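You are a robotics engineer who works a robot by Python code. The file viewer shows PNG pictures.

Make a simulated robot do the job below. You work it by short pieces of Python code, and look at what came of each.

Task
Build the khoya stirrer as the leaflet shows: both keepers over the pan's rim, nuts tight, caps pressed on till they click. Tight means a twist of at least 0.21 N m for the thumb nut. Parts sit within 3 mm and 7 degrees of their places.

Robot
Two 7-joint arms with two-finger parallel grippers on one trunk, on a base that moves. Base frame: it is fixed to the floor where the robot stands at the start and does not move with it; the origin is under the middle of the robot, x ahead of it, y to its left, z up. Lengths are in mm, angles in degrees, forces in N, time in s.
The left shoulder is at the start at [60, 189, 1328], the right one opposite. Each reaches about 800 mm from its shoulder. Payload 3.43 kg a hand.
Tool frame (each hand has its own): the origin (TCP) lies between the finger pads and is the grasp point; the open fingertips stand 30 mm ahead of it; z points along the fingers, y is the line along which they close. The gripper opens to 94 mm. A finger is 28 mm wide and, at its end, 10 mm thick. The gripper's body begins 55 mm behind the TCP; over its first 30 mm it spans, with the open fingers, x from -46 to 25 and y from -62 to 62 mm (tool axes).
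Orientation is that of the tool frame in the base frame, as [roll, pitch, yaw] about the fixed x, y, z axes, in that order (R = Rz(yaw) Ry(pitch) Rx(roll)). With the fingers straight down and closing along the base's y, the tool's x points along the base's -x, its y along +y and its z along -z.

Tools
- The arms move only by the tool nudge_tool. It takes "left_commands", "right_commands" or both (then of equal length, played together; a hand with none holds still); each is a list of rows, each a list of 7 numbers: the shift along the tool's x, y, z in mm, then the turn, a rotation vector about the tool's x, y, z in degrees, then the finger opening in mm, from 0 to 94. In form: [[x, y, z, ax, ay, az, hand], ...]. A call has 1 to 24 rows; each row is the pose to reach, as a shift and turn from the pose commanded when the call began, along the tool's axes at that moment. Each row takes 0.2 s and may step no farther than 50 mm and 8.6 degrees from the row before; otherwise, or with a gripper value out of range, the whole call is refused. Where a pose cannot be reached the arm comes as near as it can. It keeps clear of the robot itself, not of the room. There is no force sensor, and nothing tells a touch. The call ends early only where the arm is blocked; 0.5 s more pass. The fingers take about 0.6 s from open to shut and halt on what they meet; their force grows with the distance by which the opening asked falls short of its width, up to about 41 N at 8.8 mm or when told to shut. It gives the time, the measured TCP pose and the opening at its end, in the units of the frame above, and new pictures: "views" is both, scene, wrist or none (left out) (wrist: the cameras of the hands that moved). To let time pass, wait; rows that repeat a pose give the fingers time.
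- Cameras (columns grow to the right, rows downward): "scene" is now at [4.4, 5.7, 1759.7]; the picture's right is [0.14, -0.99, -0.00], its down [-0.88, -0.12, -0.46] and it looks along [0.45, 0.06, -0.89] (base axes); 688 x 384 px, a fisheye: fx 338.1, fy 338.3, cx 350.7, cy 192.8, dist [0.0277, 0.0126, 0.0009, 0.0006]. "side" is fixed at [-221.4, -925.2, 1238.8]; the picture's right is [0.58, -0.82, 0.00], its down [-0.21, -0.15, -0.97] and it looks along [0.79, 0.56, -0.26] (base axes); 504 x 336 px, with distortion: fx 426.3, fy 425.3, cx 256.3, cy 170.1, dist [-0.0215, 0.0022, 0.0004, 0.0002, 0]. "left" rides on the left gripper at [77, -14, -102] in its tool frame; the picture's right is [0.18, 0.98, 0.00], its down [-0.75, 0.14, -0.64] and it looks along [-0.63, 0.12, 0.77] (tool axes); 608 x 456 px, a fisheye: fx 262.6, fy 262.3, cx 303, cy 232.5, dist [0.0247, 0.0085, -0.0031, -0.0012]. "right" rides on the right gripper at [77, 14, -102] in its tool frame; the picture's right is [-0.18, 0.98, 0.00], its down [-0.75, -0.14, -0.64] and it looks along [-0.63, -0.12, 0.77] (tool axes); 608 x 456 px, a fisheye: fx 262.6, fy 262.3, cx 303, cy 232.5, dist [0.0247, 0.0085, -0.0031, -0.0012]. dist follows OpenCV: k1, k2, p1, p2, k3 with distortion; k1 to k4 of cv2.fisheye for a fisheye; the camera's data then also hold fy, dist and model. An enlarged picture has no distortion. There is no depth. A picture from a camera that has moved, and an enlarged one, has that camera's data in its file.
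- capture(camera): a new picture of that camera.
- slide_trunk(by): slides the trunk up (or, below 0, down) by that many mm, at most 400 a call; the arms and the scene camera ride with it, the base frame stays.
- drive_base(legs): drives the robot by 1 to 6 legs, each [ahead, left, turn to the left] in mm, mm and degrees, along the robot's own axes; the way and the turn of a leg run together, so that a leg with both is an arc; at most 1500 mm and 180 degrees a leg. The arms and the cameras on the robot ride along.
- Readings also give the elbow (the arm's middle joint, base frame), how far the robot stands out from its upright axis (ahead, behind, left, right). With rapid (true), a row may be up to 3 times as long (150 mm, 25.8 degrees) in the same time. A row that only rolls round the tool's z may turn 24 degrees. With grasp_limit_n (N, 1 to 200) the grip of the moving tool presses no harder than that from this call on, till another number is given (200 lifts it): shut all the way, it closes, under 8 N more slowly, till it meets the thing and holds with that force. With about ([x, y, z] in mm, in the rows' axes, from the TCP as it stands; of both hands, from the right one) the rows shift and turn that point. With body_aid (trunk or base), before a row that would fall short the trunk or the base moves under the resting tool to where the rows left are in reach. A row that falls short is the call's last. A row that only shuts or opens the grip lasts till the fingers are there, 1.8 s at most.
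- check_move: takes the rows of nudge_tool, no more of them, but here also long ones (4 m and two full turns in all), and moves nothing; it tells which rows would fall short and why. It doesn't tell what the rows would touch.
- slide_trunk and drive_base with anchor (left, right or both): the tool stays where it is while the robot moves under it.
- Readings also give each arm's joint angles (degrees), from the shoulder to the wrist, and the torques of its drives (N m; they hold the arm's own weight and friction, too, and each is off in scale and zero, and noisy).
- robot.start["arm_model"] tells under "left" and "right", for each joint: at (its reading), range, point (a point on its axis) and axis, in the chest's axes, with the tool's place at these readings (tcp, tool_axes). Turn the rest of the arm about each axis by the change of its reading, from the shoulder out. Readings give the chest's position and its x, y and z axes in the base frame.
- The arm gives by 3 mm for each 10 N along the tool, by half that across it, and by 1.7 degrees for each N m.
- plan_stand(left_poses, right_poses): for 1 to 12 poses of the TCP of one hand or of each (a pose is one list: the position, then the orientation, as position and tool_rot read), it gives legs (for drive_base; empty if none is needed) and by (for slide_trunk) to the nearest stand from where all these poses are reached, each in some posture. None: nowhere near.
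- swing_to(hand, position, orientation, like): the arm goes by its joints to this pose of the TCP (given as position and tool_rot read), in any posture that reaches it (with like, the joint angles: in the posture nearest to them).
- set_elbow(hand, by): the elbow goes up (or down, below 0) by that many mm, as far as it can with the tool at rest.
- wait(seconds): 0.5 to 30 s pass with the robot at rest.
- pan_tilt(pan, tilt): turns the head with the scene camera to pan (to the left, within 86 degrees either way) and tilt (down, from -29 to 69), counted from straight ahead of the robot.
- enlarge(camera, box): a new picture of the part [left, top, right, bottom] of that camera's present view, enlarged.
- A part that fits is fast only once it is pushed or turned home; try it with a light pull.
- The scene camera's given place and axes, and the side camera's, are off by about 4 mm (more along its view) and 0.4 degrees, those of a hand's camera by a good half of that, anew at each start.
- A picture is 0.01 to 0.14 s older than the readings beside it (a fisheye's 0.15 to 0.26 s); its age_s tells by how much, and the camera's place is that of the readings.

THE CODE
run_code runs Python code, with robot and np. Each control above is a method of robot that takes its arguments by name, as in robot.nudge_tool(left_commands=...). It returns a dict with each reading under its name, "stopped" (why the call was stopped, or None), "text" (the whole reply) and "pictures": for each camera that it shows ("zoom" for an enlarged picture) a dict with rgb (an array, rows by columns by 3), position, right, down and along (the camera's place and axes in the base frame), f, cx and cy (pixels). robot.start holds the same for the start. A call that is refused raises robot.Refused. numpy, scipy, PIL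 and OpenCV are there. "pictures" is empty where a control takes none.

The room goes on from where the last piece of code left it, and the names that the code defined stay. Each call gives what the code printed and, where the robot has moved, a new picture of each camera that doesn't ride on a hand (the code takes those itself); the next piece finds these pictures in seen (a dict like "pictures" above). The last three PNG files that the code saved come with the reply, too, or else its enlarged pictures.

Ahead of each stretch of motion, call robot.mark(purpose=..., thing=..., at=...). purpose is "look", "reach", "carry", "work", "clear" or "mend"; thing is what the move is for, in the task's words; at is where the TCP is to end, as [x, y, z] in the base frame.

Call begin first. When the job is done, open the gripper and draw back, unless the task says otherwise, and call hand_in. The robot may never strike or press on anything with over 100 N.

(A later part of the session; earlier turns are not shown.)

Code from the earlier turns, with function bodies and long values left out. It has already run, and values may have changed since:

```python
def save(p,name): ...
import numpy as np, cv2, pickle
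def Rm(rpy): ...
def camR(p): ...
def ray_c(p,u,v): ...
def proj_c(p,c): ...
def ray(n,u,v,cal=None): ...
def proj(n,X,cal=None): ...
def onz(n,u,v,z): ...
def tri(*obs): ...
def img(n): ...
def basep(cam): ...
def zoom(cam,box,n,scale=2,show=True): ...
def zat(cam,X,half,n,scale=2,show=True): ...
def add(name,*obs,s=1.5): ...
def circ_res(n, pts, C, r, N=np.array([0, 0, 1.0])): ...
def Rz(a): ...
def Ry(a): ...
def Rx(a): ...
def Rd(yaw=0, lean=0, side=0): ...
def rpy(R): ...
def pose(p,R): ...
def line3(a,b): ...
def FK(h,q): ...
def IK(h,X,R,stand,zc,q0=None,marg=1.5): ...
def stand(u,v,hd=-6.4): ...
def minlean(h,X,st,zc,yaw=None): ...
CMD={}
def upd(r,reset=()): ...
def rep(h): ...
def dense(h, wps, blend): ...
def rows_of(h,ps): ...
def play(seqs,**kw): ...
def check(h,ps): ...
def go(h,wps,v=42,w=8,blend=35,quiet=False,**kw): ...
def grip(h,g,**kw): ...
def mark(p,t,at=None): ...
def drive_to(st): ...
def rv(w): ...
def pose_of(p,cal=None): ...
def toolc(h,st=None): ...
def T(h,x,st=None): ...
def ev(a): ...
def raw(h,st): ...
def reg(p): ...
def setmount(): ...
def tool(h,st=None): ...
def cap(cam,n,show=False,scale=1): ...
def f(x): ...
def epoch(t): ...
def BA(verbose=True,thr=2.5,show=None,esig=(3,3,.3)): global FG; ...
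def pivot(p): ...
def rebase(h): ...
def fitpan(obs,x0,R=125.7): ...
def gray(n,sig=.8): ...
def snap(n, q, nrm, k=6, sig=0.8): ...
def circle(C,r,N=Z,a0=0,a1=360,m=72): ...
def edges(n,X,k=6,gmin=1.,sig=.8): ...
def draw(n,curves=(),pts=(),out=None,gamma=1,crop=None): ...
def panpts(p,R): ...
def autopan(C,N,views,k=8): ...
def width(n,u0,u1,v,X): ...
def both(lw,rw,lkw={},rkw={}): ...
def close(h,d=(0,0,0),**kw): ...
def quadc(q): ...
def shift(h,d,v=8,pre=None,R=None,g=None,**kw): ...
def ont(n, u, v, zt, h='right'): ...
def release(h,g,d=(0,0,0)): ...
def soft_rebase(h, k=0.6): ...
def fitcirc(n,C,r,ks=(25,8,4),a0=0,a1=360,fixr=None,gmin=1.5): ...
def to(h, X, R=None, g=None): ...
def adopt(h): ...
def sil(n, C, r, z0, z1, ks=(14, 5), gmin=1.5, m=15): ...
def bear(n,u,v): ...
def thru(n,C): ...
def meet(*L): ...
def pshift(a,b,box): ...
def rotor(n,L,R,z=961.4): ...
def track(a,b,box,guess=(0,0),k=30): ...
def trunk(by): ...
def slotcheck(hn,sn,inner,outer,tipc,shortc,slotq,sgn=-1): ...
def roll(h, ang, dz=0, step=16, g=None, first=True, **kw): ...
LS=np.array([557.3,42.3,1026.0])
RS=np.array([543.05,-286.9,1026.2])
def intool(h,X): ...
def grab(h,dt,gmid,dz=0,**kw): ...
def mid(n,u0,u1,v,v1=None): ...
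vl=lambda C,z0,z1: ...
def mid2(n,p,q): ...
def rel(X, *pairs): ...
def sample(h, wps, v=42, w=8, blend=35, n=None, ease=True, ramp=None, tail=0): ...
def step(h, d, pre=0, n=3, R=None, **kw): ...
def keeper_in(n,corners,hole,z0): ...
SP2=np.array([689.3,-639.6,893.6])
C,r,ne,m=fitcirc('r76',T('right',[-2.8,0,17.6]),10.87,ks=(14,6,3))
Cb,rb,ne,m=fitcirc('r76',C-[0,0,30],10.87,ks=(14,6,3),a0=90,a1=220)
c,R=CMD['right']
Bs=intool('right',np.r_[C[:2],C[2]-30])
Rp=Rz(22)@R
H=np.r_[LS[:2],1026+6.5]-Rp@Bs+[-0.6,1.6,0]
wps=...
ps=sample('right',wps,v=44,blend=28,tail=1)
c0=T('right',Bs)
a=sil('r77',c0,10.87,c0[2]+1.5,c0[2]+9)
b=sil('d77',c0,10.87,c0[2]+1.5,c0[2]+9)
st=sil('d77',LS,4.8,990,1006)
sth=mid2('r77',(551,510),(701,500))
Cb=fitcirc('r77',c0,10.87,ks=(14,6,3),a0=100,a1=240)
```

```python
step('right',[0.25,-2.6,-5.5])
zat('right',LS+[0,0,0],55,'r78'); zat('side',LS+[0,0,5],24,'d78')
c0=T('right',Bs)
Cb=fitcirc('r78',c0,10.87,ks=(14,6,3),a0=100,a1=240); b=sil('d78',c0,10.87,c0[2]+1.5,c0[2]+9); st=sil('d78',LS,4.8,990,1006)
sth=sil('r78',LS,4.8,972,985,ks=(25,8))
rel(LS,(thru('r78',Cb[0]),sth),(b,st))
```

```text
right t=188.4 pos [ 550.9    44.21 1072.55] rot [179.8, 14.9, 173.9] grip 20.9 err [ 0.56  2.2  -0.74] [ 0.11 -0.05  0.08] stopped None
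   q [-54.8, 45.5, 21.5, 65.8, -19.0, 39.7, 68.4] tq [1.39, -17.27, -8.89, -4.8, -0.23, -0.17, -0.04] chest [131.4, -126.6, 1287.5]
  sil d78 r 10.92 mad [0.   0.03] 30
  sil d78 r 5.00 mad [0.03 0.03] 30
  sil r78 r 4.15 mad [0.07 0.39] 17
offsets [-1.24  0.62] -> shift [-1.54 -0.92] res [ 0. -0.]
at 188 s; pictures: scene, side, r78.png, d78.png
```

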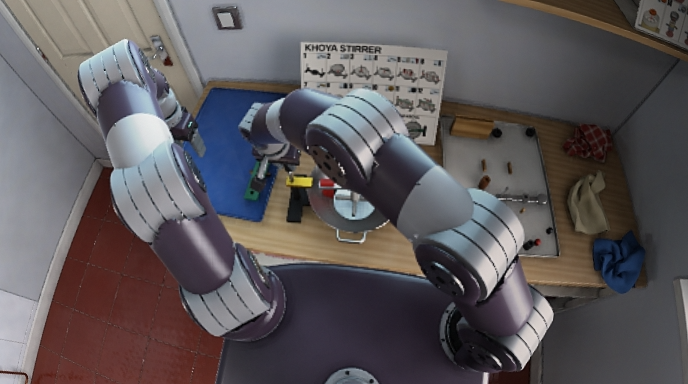

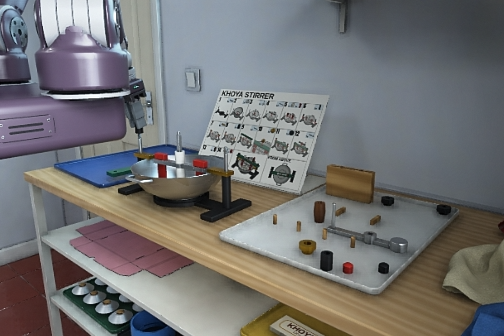

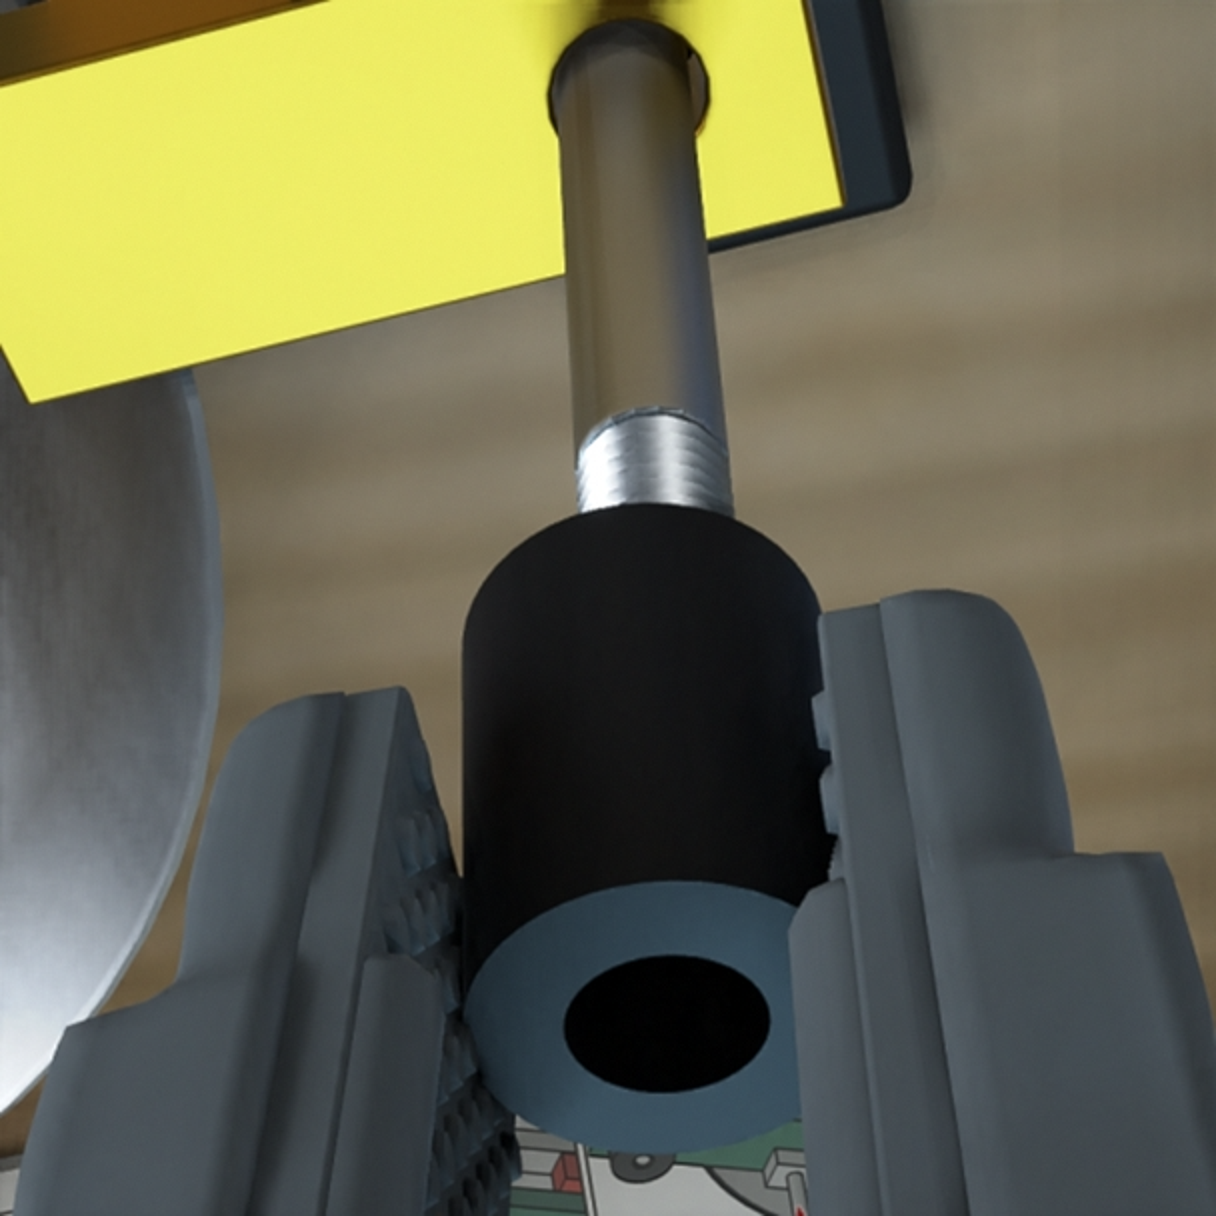

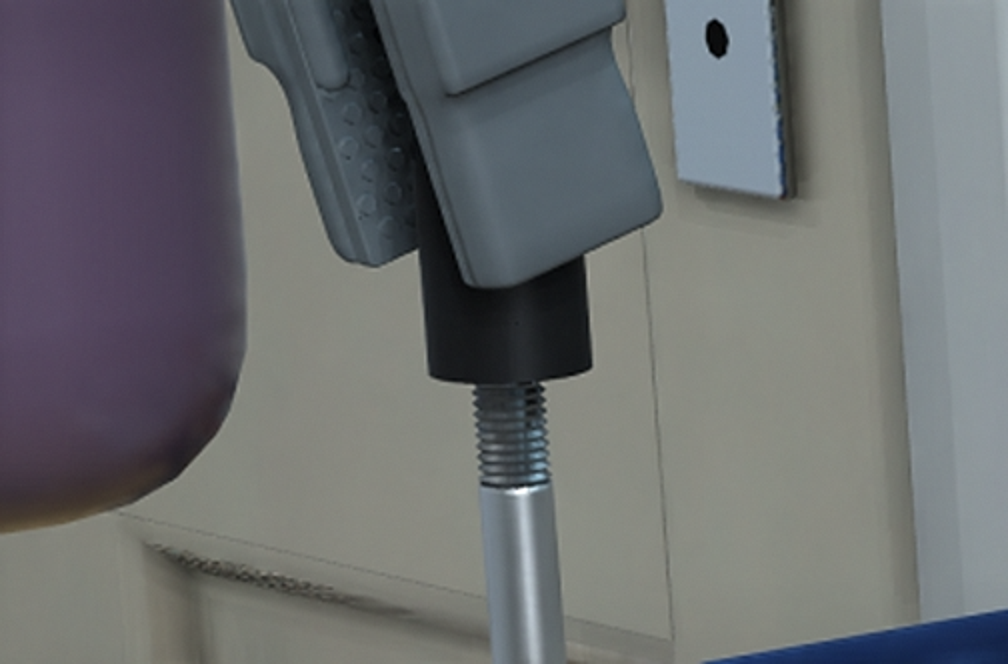

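```python
d=rel(LS,(thru('r78',Cb[0]),mid2('r78',(577,490),(732,485))),(b,st))
step('right',[d[0]*.8,d[1]*.8,-5],pre=0)
zat('right',LS+[0,0,0],55,'r79'); zat('side',LS+[0,0,5],24,'d79')
c0=T('right',Bs)
b=sil('d79',c0,10.87,c0[2]+1.5,c0[2]+9); st=sil('d79',LS,4.8,990,1006); rel(LS,(b,st))
```

```text
offsets [1.48 0.62] -> shift [0.35 1.43] res [-0.  0.]
right t=189.2 pos [ 551.44   44.9  1065.84] rot [179.8, 14.9, 173.9] grip 20.9 err [ 0.81  1.74 -2.45] [ 0.01 -0.07  0.09] stopped None
   q [-54.9, 46.3, 21.6, 65.4, -19.2, 39.4, 68.7] tq [1.22, -17.92, -9.13, -4.4, -0.27, -0.34, -0.03] chest [131.5, -126.7, 1287.5]
  sil d79 r 10.91 mad [0.03 0.  ] 30
  sil d79 r 4.98 mad [0.07 0.03] 30
offsets [0.08] -> shift [-0.06  0.05] res [0.]
at 189 s; pictures: scene, side, r79.png, d79.png
```

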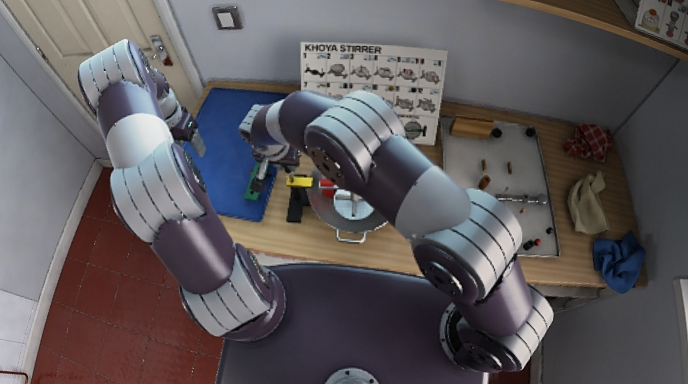

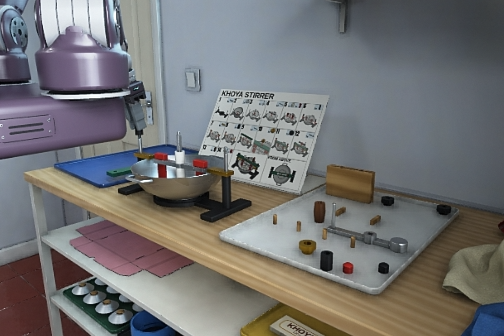

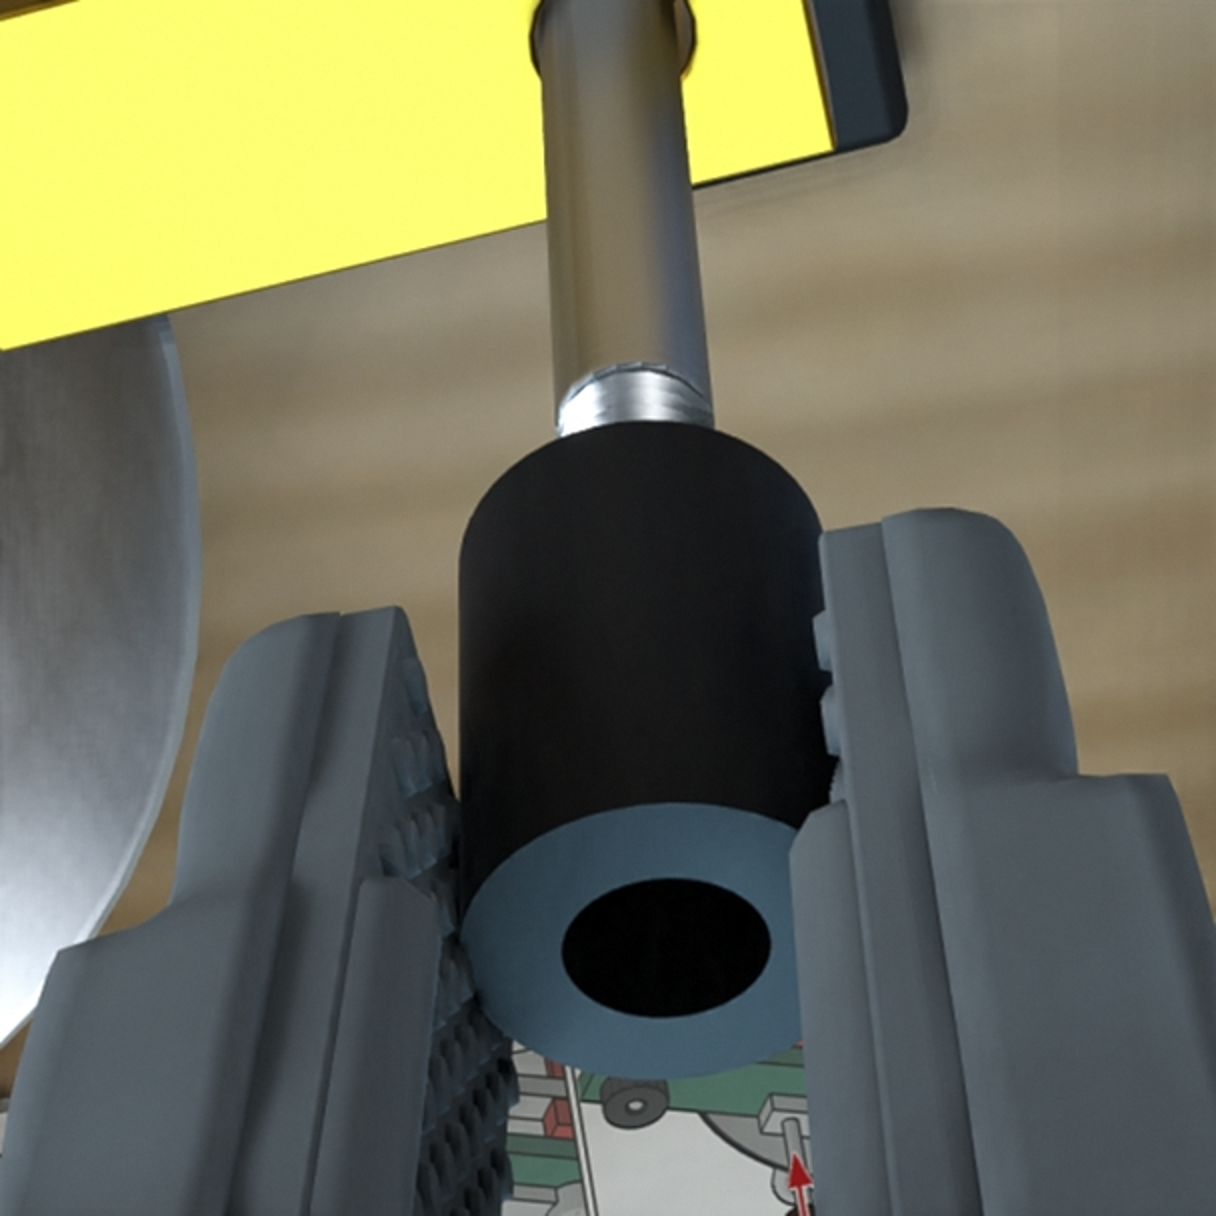

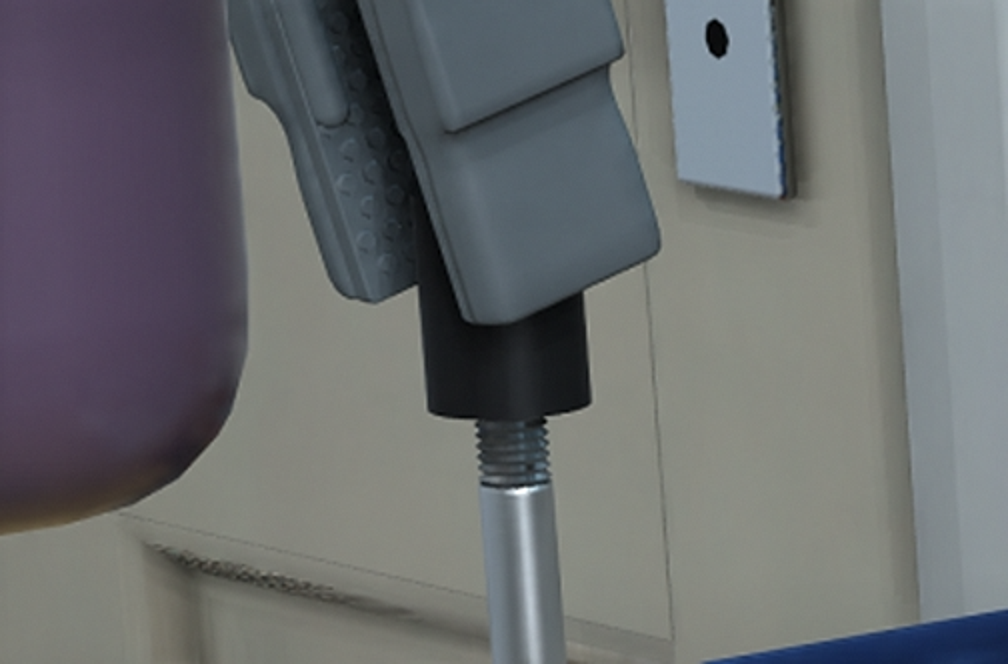

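```python
c,R=CMD['right']
ps=sample('right',[(c+[0,0,-51.5],R,0)],v=14,blend=2,tail=1); print(len(ps))
play({'right':ps}); rep('right')
zat('side',LS+[0,-10,-45],24,'d80'); zat('side',[425,-650,880],45,'d80b'); zat('scene',[425,-640,880],36,'s80')
```

```text
9
right t=191.1 pos [ 550.1    44.75 1015.27] rot [179.8, 14.9, 173.9] grip 20.9 err [-0.52  1.59 -1.52] [ 0.02 -0.04  0.12] stopped None
   q [-54.8, 52.3, 23.1, 62.3, -21.2, 35.1, 71.1] tq [1.41, -17.28, -9.14, -4.35, -0.33, -0.13, 0.0] chest [131.4, -126.6, 1287.5]
at 191 s; pictures: scene, side, d80.png, d80b.png, s80.png
```

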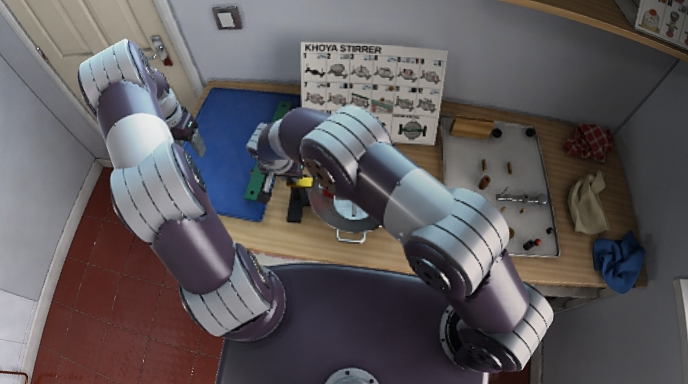

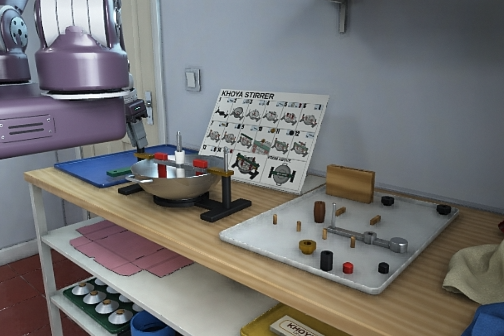

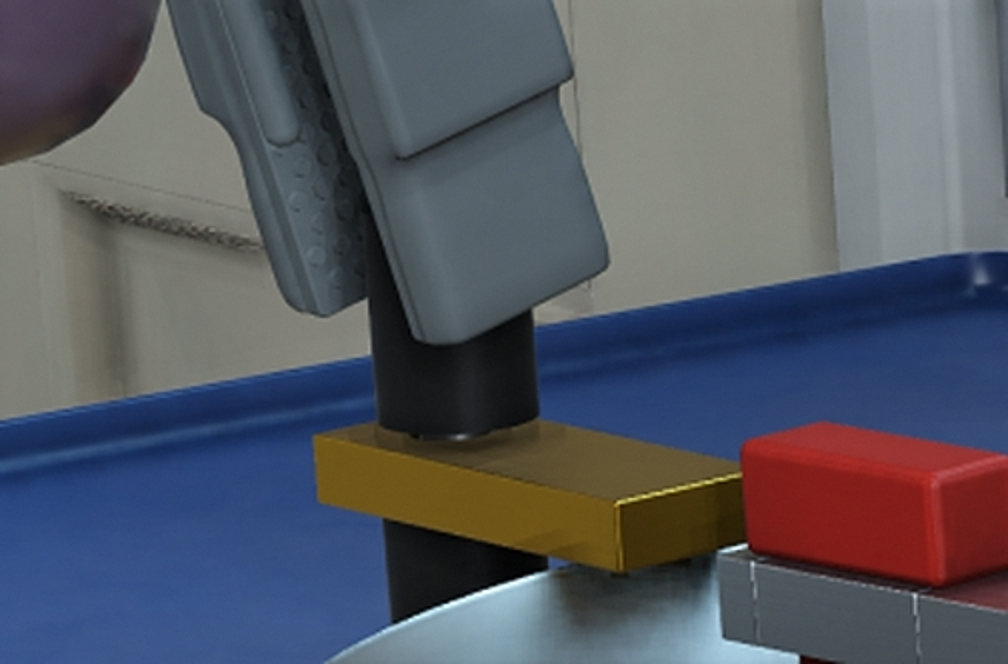

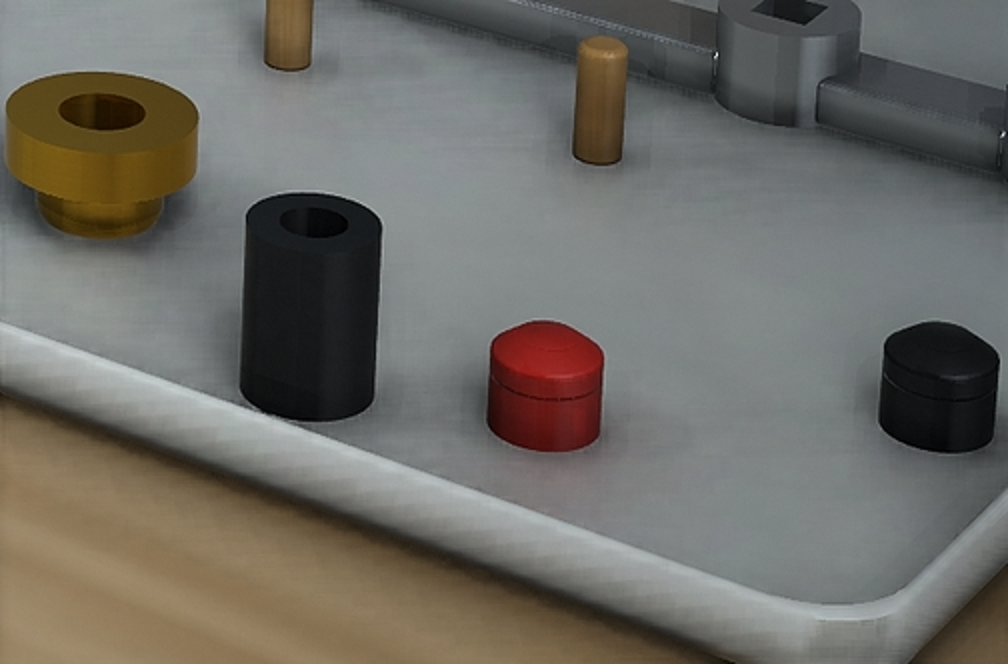

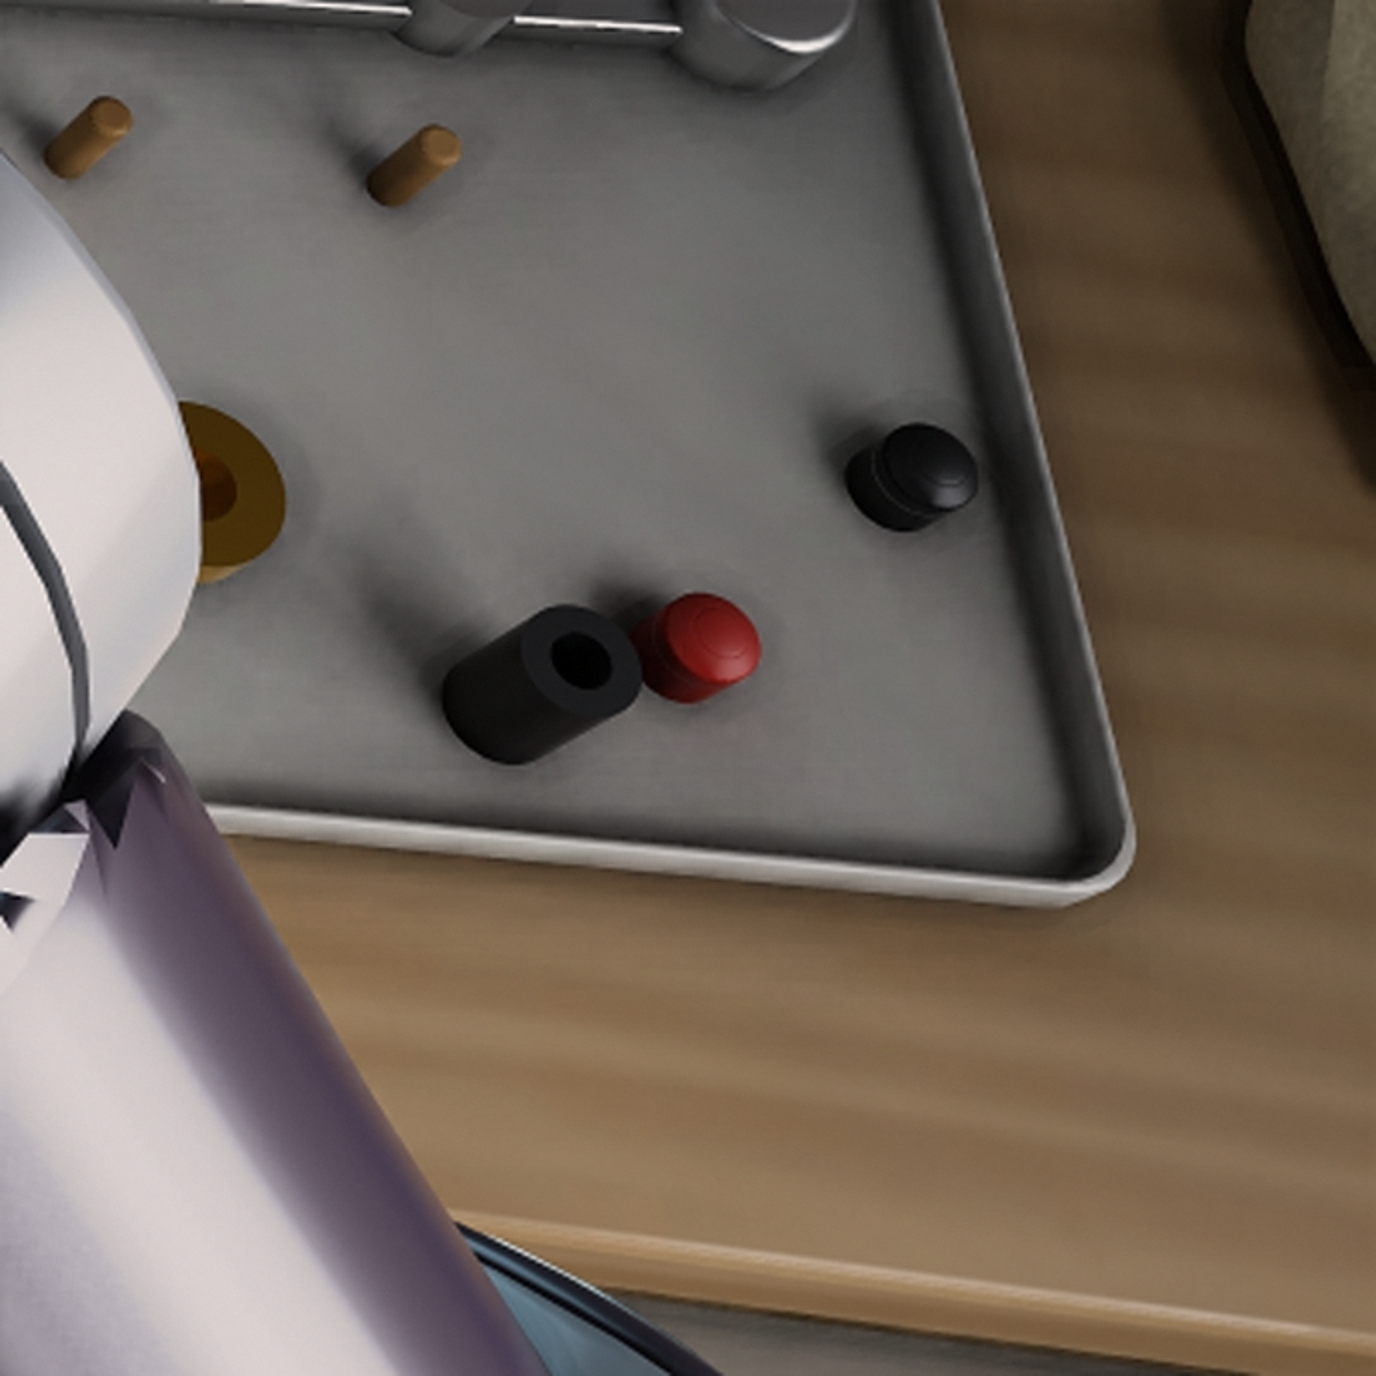

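```python
step('right',[0,0,-1.6],n=2)
c,R=CMD['right']
mark('clear','short spacer',c+[0,0,70])
release('right',35)
SP1,e=tri(('s80',581,659),('d80b',314,222)); print(SP1,e)
RCAP,e=tri(('s80',717,645),('d80b',548,330)); print('red',RCAP,e)
BCAP,e=tri(('s80',935,466),('d80b',942,331)); print('black',BCAP,e)
print('rim corner',tri(('s80',1112,872),('d80b',850,612)))
print('rim',[onz('s80',*p,875) for p in [(400,820),(600,838),(900,864),(1010,380),(1040,520)]])
print('cap dia',width('d80b',489,604,375,RCAP-[0,0,6]),width('d80b',881,997,378,BCAP-[0,0,6]))
print('cap heights',[onz('d80b',546,v,864.3) for v in (450,)])
draw('d80b',[circle(np.r_[RCAP[:2],z],9.2) for z in (864.3,873,877)]+[circle(np.r_[BCAP[:2],z],9.2) for z in (864.3,873,877)],[RCAP,BCAP])
```

```text
right t=191.6 pos [ 551.34   43.62 1015.  ] rot [179.8, 14.9, 173.9] grip 20.9 err [ 0.71  0.46 -0.19] [0.01 0.01 0.1 ] stopped None
   q [-54.8, 52.5, 23.1, 62.1, -21.2, 35.1, 71.1] tq [1.61, -18.03, -8.82, -4.75, -0.3, -0.19, -0.04] chest [131.4, -126.6, 1287.5]
[ 417.47 -620.04  893.73] [0.12 0.12]
red [ 426.64 -656.19  880.32] [1.54 1.54]
black [ 463.93 -707.93  879.91] [1.04 1.04]
rim corner (array([ 385.74, -722.73,  872.88]), array([0.52, 0.52]))
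rim [array([ 391.24, -589.38,  875.  ]), array([ 388.75, -626.23,  875.  ]), array([ 385.23, -681.32,  875.  ]), array([ 483.59, -730.21,  875.  ]), array([ 454.41, -727.59,  875.  ])]
cap dia 18.102153444139525 17.915823490277557
cap heights [array([ 420.25, -660.88,  864.3 ])]
at 192 s; pictures: scene, side, d80b.png
```

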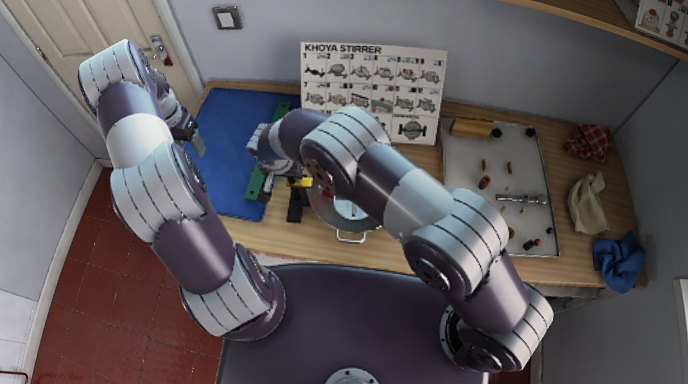

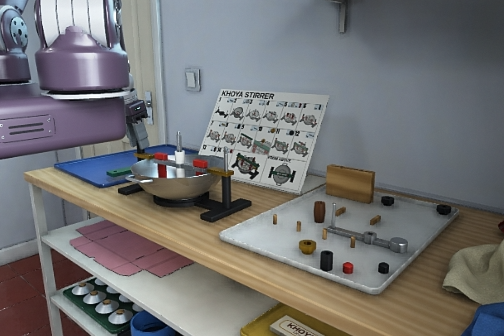

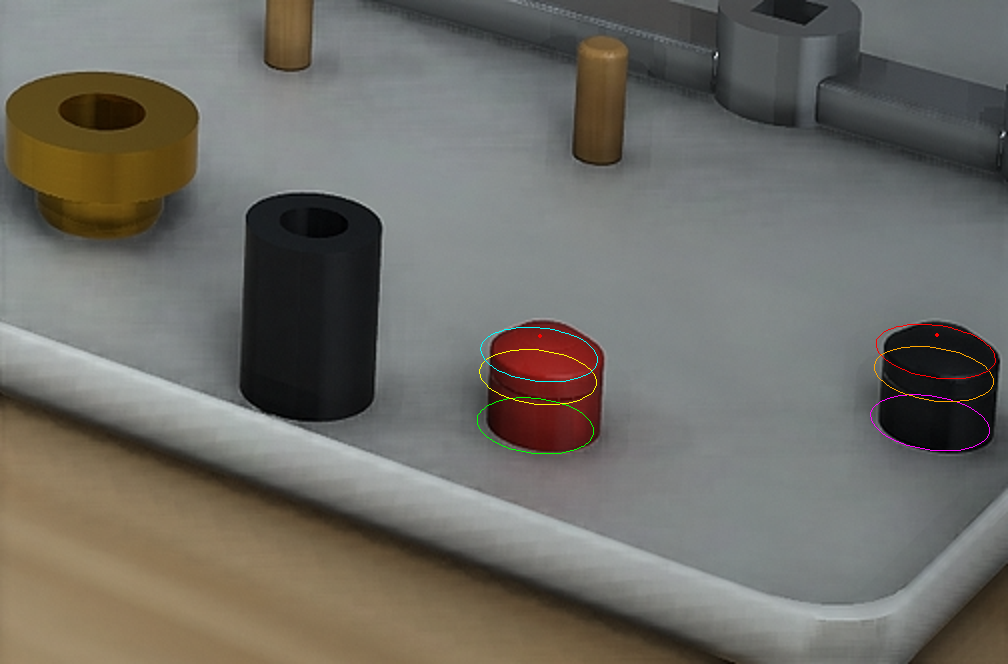

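```python
soft_rebase('right',.4); c,R=CMD['right']
Rk=Rd(-50,0)
G=SP1+[0,0.5,-12.5+30]
wps=[(c+[0,0,80],R,36),(np.array([495,-110,1098]),Rd(-15,10),37),(np.array([465,-340,1065]),Rd(-32,4),38),(G+[3,12,62],Rk,38),(G,Rk,38)]
ps=sample('right',wps,v=45,w=8,blend=30,tail=1); print(len(ps),check('right',ps)['text'])
for p in ps: print(np.round(p[0]+30*p[1][:,2]),end=' ')
mark('reach','short spacer',G)
play({'right':ps}); rep('right')
zat('scene',[555,-20,985],48,'s81'); zat('right',SP1+[5,-12,0],90,'r81'); zat('side',SP1,36,'d81')
C,r,ne,m=fitcirc('r81',SP1,10.87,ks=(25,10,3)); print(C,r,ne,m,intool('right',C))
```

```text
23 every row is in reach
[559.  42. 997.] [ 559.   42. 1026.] [ 553.   27. 1064.] [ 537.  -15. 1067.] [ 521.  -56. 1068.] [ 505.  -98. 1068.] [ 496. -142. 1064.] [ 489. -186. 1058.] [ 483. -229. 1051.] [ 477. -273. 1045.] [ 470. -316. 1039.] [ 464. -359. 1029.] [ 456. -400. 1015.] [ 449. -442. 1000.] [ 442. -484.  986.] [ 435. -525.  972.] [ 428. -566.  957.] [ 421. -604.  936.] [ 419. -614.  908.] [ 418. -618.  890.] [ 418. -619.  883.] [ 417. -620.  881.] [ 417. -620.  881.] right t=197.6 pos [ 416.34 -620.91  910.04] rot [179.9, 0.2, 129.9] grip 37.6 err [-1.13 -1.38 -1.2 ] [-0.02 -0.18 -0.1 ] stopped None
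   q [43.5, 51.3, 32.9, 81.7, 0.7, 13.9, -0.5] tq [1.09, -15.52, -6.96, -2.3, -0.08, -0.19, -0.02] chest [130.6, -130.0, 1287.5]
[ 417.24 -620.65  893.73] 10.855448518903716 71 0.22409529933680164 [-0.34  0.82 16.31]
at 198 s; pictures: scene, side, s81.png, r81.png, d81.png
```

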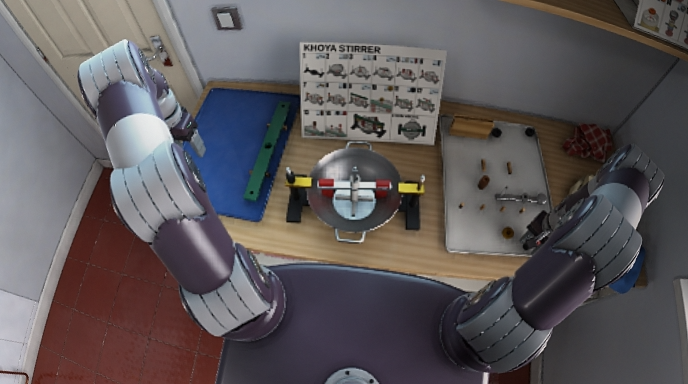

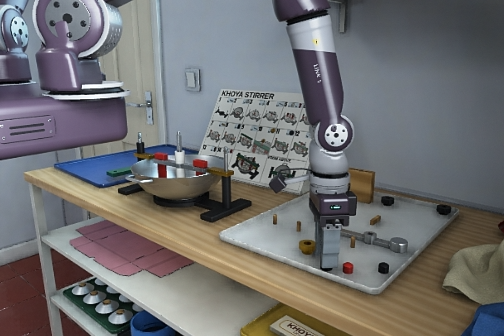

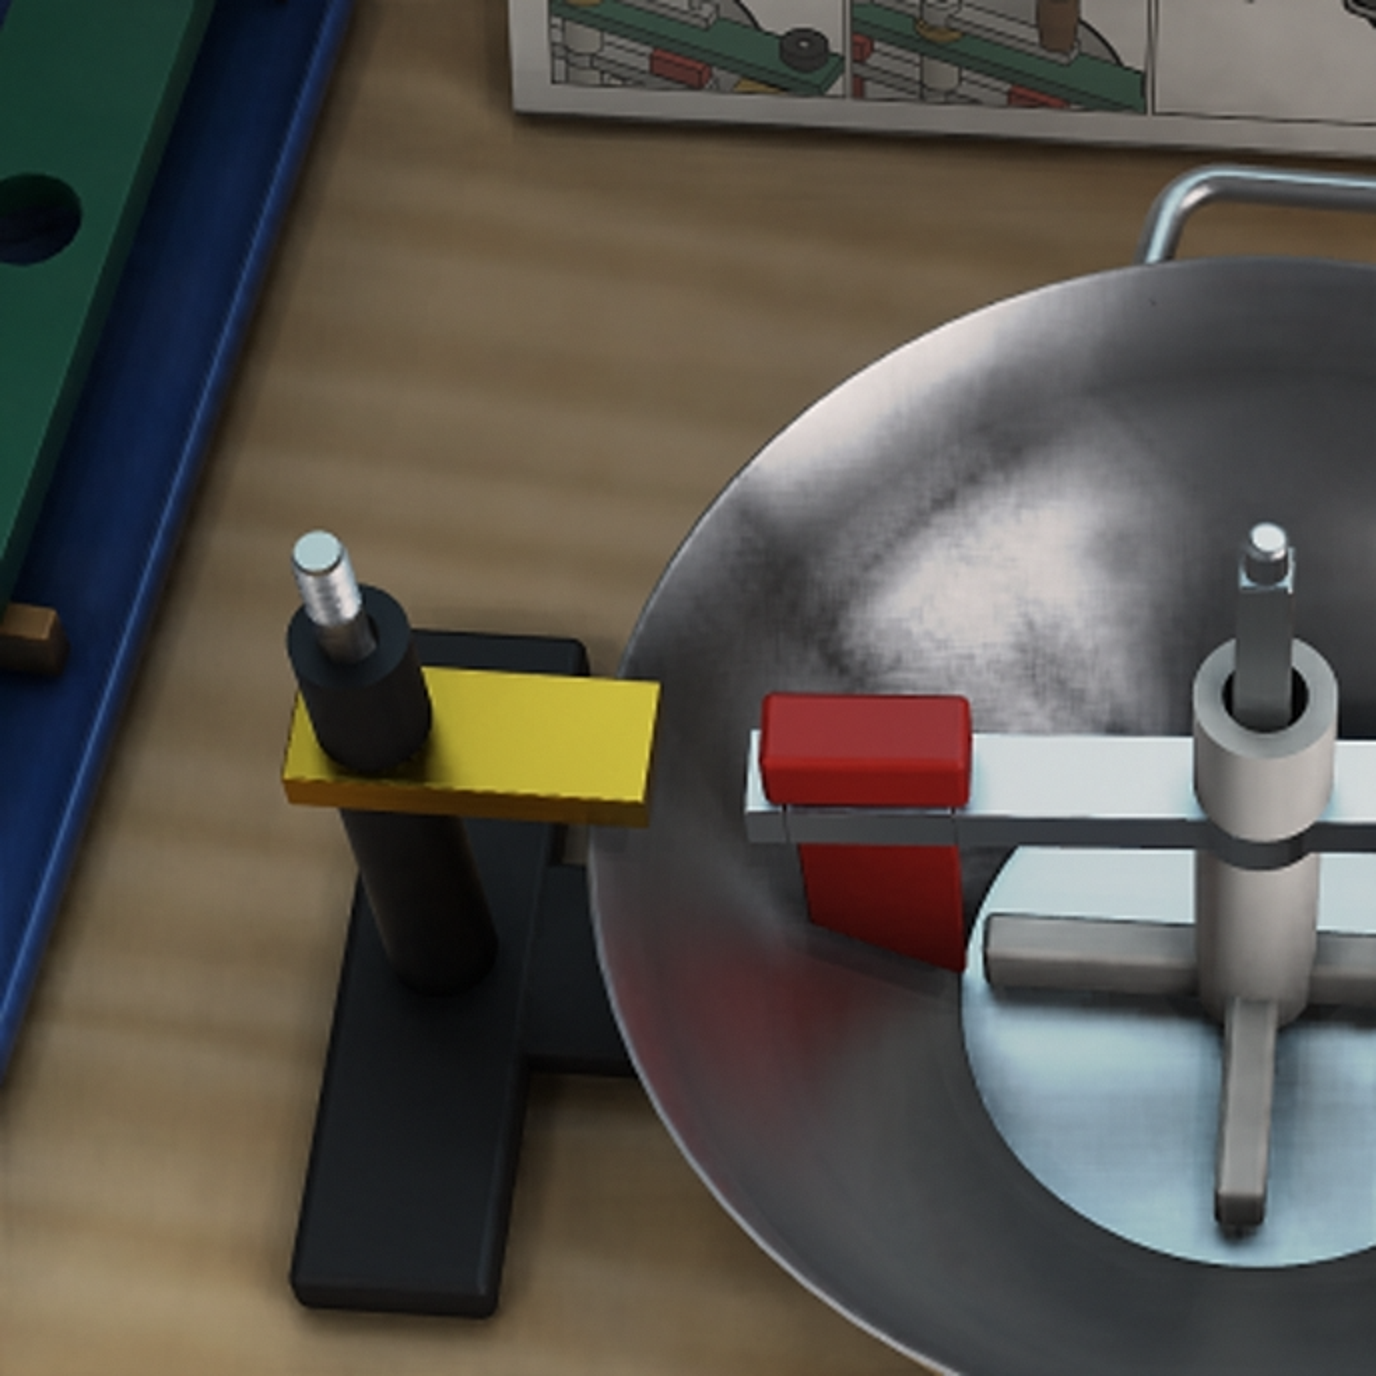

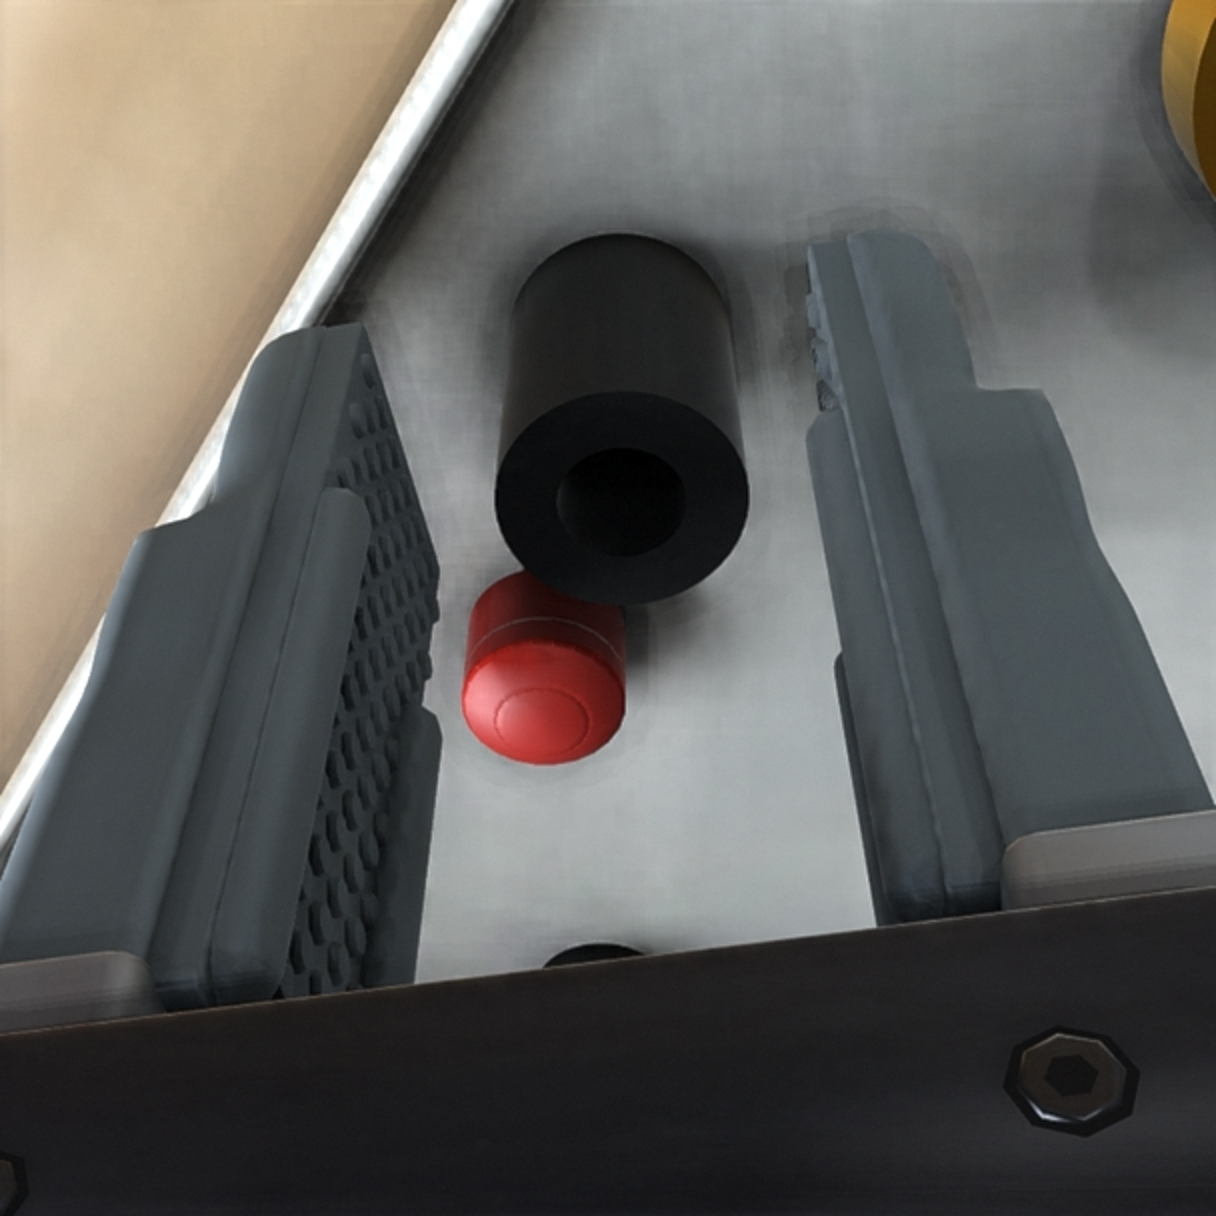

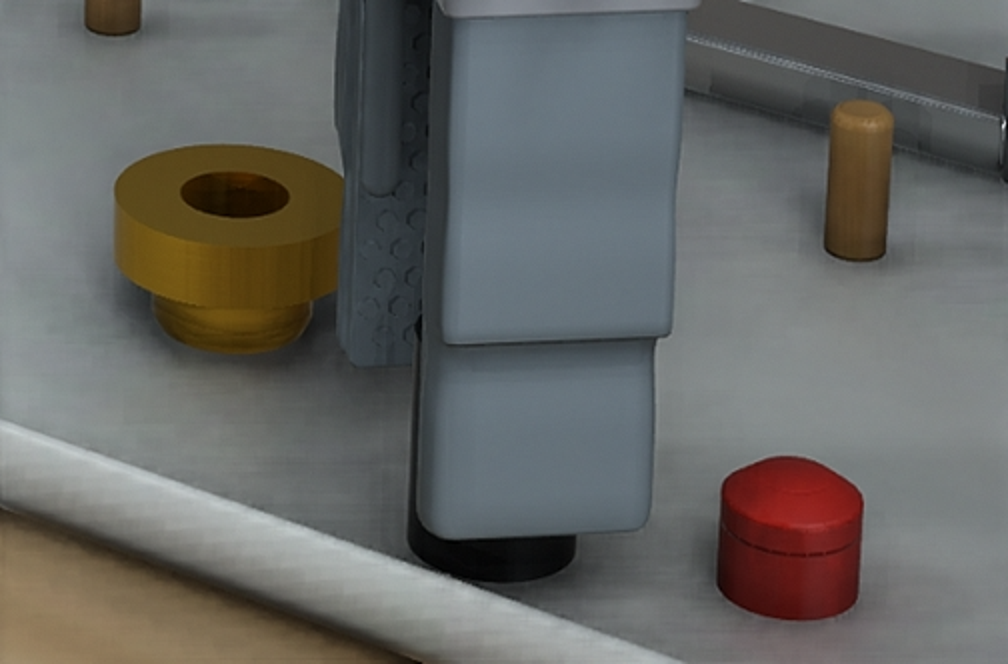

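```python
grab('right',(-0.3,0.8),29)
zat('right',SP1,75,'r82',show=False)
C,r,ne,m=fitcirc('r82',T('right',[0,0,16.3]),10.87,ks=(14,6,3)); print(C,r,m,intool('right',C))
Cb,rb,ne,m=fitcirc('r82',C-[0,0,30],10.87,ks=(14,6,3),a0=70,a1=190); print(Cb,rb,m,intool('right',Cb))
soft_rebase('right',.6); c,R=CMD['right']
Bs=intool('right',np.r_[C[:2],C[2]-30]); print(Bs)
Rp=Rz(15)@R
H=np.r_[RS[:2],1026.2+7]-Rp@Bs+[0,0.8,0]
wps=[(c+[0,2,70],R,0),(np.array([500,-400,1085]),Rd(-40),0),(H+[-1,-3,32],Rp,0),(H,Rp,0)]
ps=sample('right',wps,v=42,blend=28,tail=1); print(len(ps),check('right',ps+[(H-[0,0,z],Rp,0) for z in (40,66)])['text'])
for p in ps: print(np.round(p[0]+p[1]@Bs),end=' ')
mark('carry','short spacer',H)
play({'right':ps}); rep('right')
zat('right',RS+[0,0,0],55,'r83'); zat('side',RS+[0,0,5],24,'d83')
c0=T('right',Bs); print(c0)
Cb=fitcirc('r83',c0,10.87,ks=(14,6,3),a0=80,a1=210); b=sil('d83',c0,10.87,c0[2]+1.5,c0[2]+9); st=sil('d83',RS,4.8,1000,1008)
rel(RS,(b,st))
```

```text
right t=198.9 pos [ 417.65 -618.28  909.71] rot [180.0, 0.1, 129.9] grip 19.8 err [-0.63  0.98 -1.52] [ 0.1  -0.05 -0.05] stopped None
   q [43.3, 51.2, 32.8, 81.7, 0.2, 14.2, 0.2] tq [1.06, -15.78, -7.12, -2.36, -0.01, -0.18, -0.06] chest [130.6, -130.0, 1287.5]
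[ 418.46 -619.38  893.41] 10.880833490146623 0.27664052606747724 [-1.37 -0.11 16.3 ]
[ 418.54 -619.31  863.41] 10.984550352796962 0.02998082561739198 [-1.39 -0.06 46.3 ]
[-1.4  -0.17 46.3 ]
16 every row is in reach
[ 419. -620.  875.] [ 419. -619.  902.] [ 424. -605.  939.] [ 437. -570.  957.] [ 450. -534.  974.] [ 464. -499.  992.] [ 477. -463. 1009.] [ 491. -428. 1026.] [ 504. -392. 1040.] [ 518. -354. 1050.] [ 532. -315. 1059.] [ 542. -290. 1058.] [ 543. -287. 1042.] [ 543. -286. 1035.] [ 543. -286. 1033.] [ 543. -286. 1033.] right t=203.0 pos [ 540.54 -284.22 1078.49] rot [-179.9, -0.1, 144.8] grip 19.7 err [-1.45  1.   -1.01] [-0.1   0.05  0.03] stopped None
   q [-12.2, 23.9, 28.1, 98.5, 0.0, 29.4, 40.8] tq [0.9, -12.95, -7.66, -3.9, -0.12, -0.11, -0.01] chest [131.1, -128.8, 1289.1]
[ 541.55 -285.19 1032.19]
  sil d83 r 10.93 mad [0.03 0.03] 29
  sil d83 r 4.94 mad [0.   0.03] 29
offsets [-1.05] -> shift [ 0.67 -0.8 ] res [-0.]
at 203 s; pictures: scene, side, r83.png, d83.png
```

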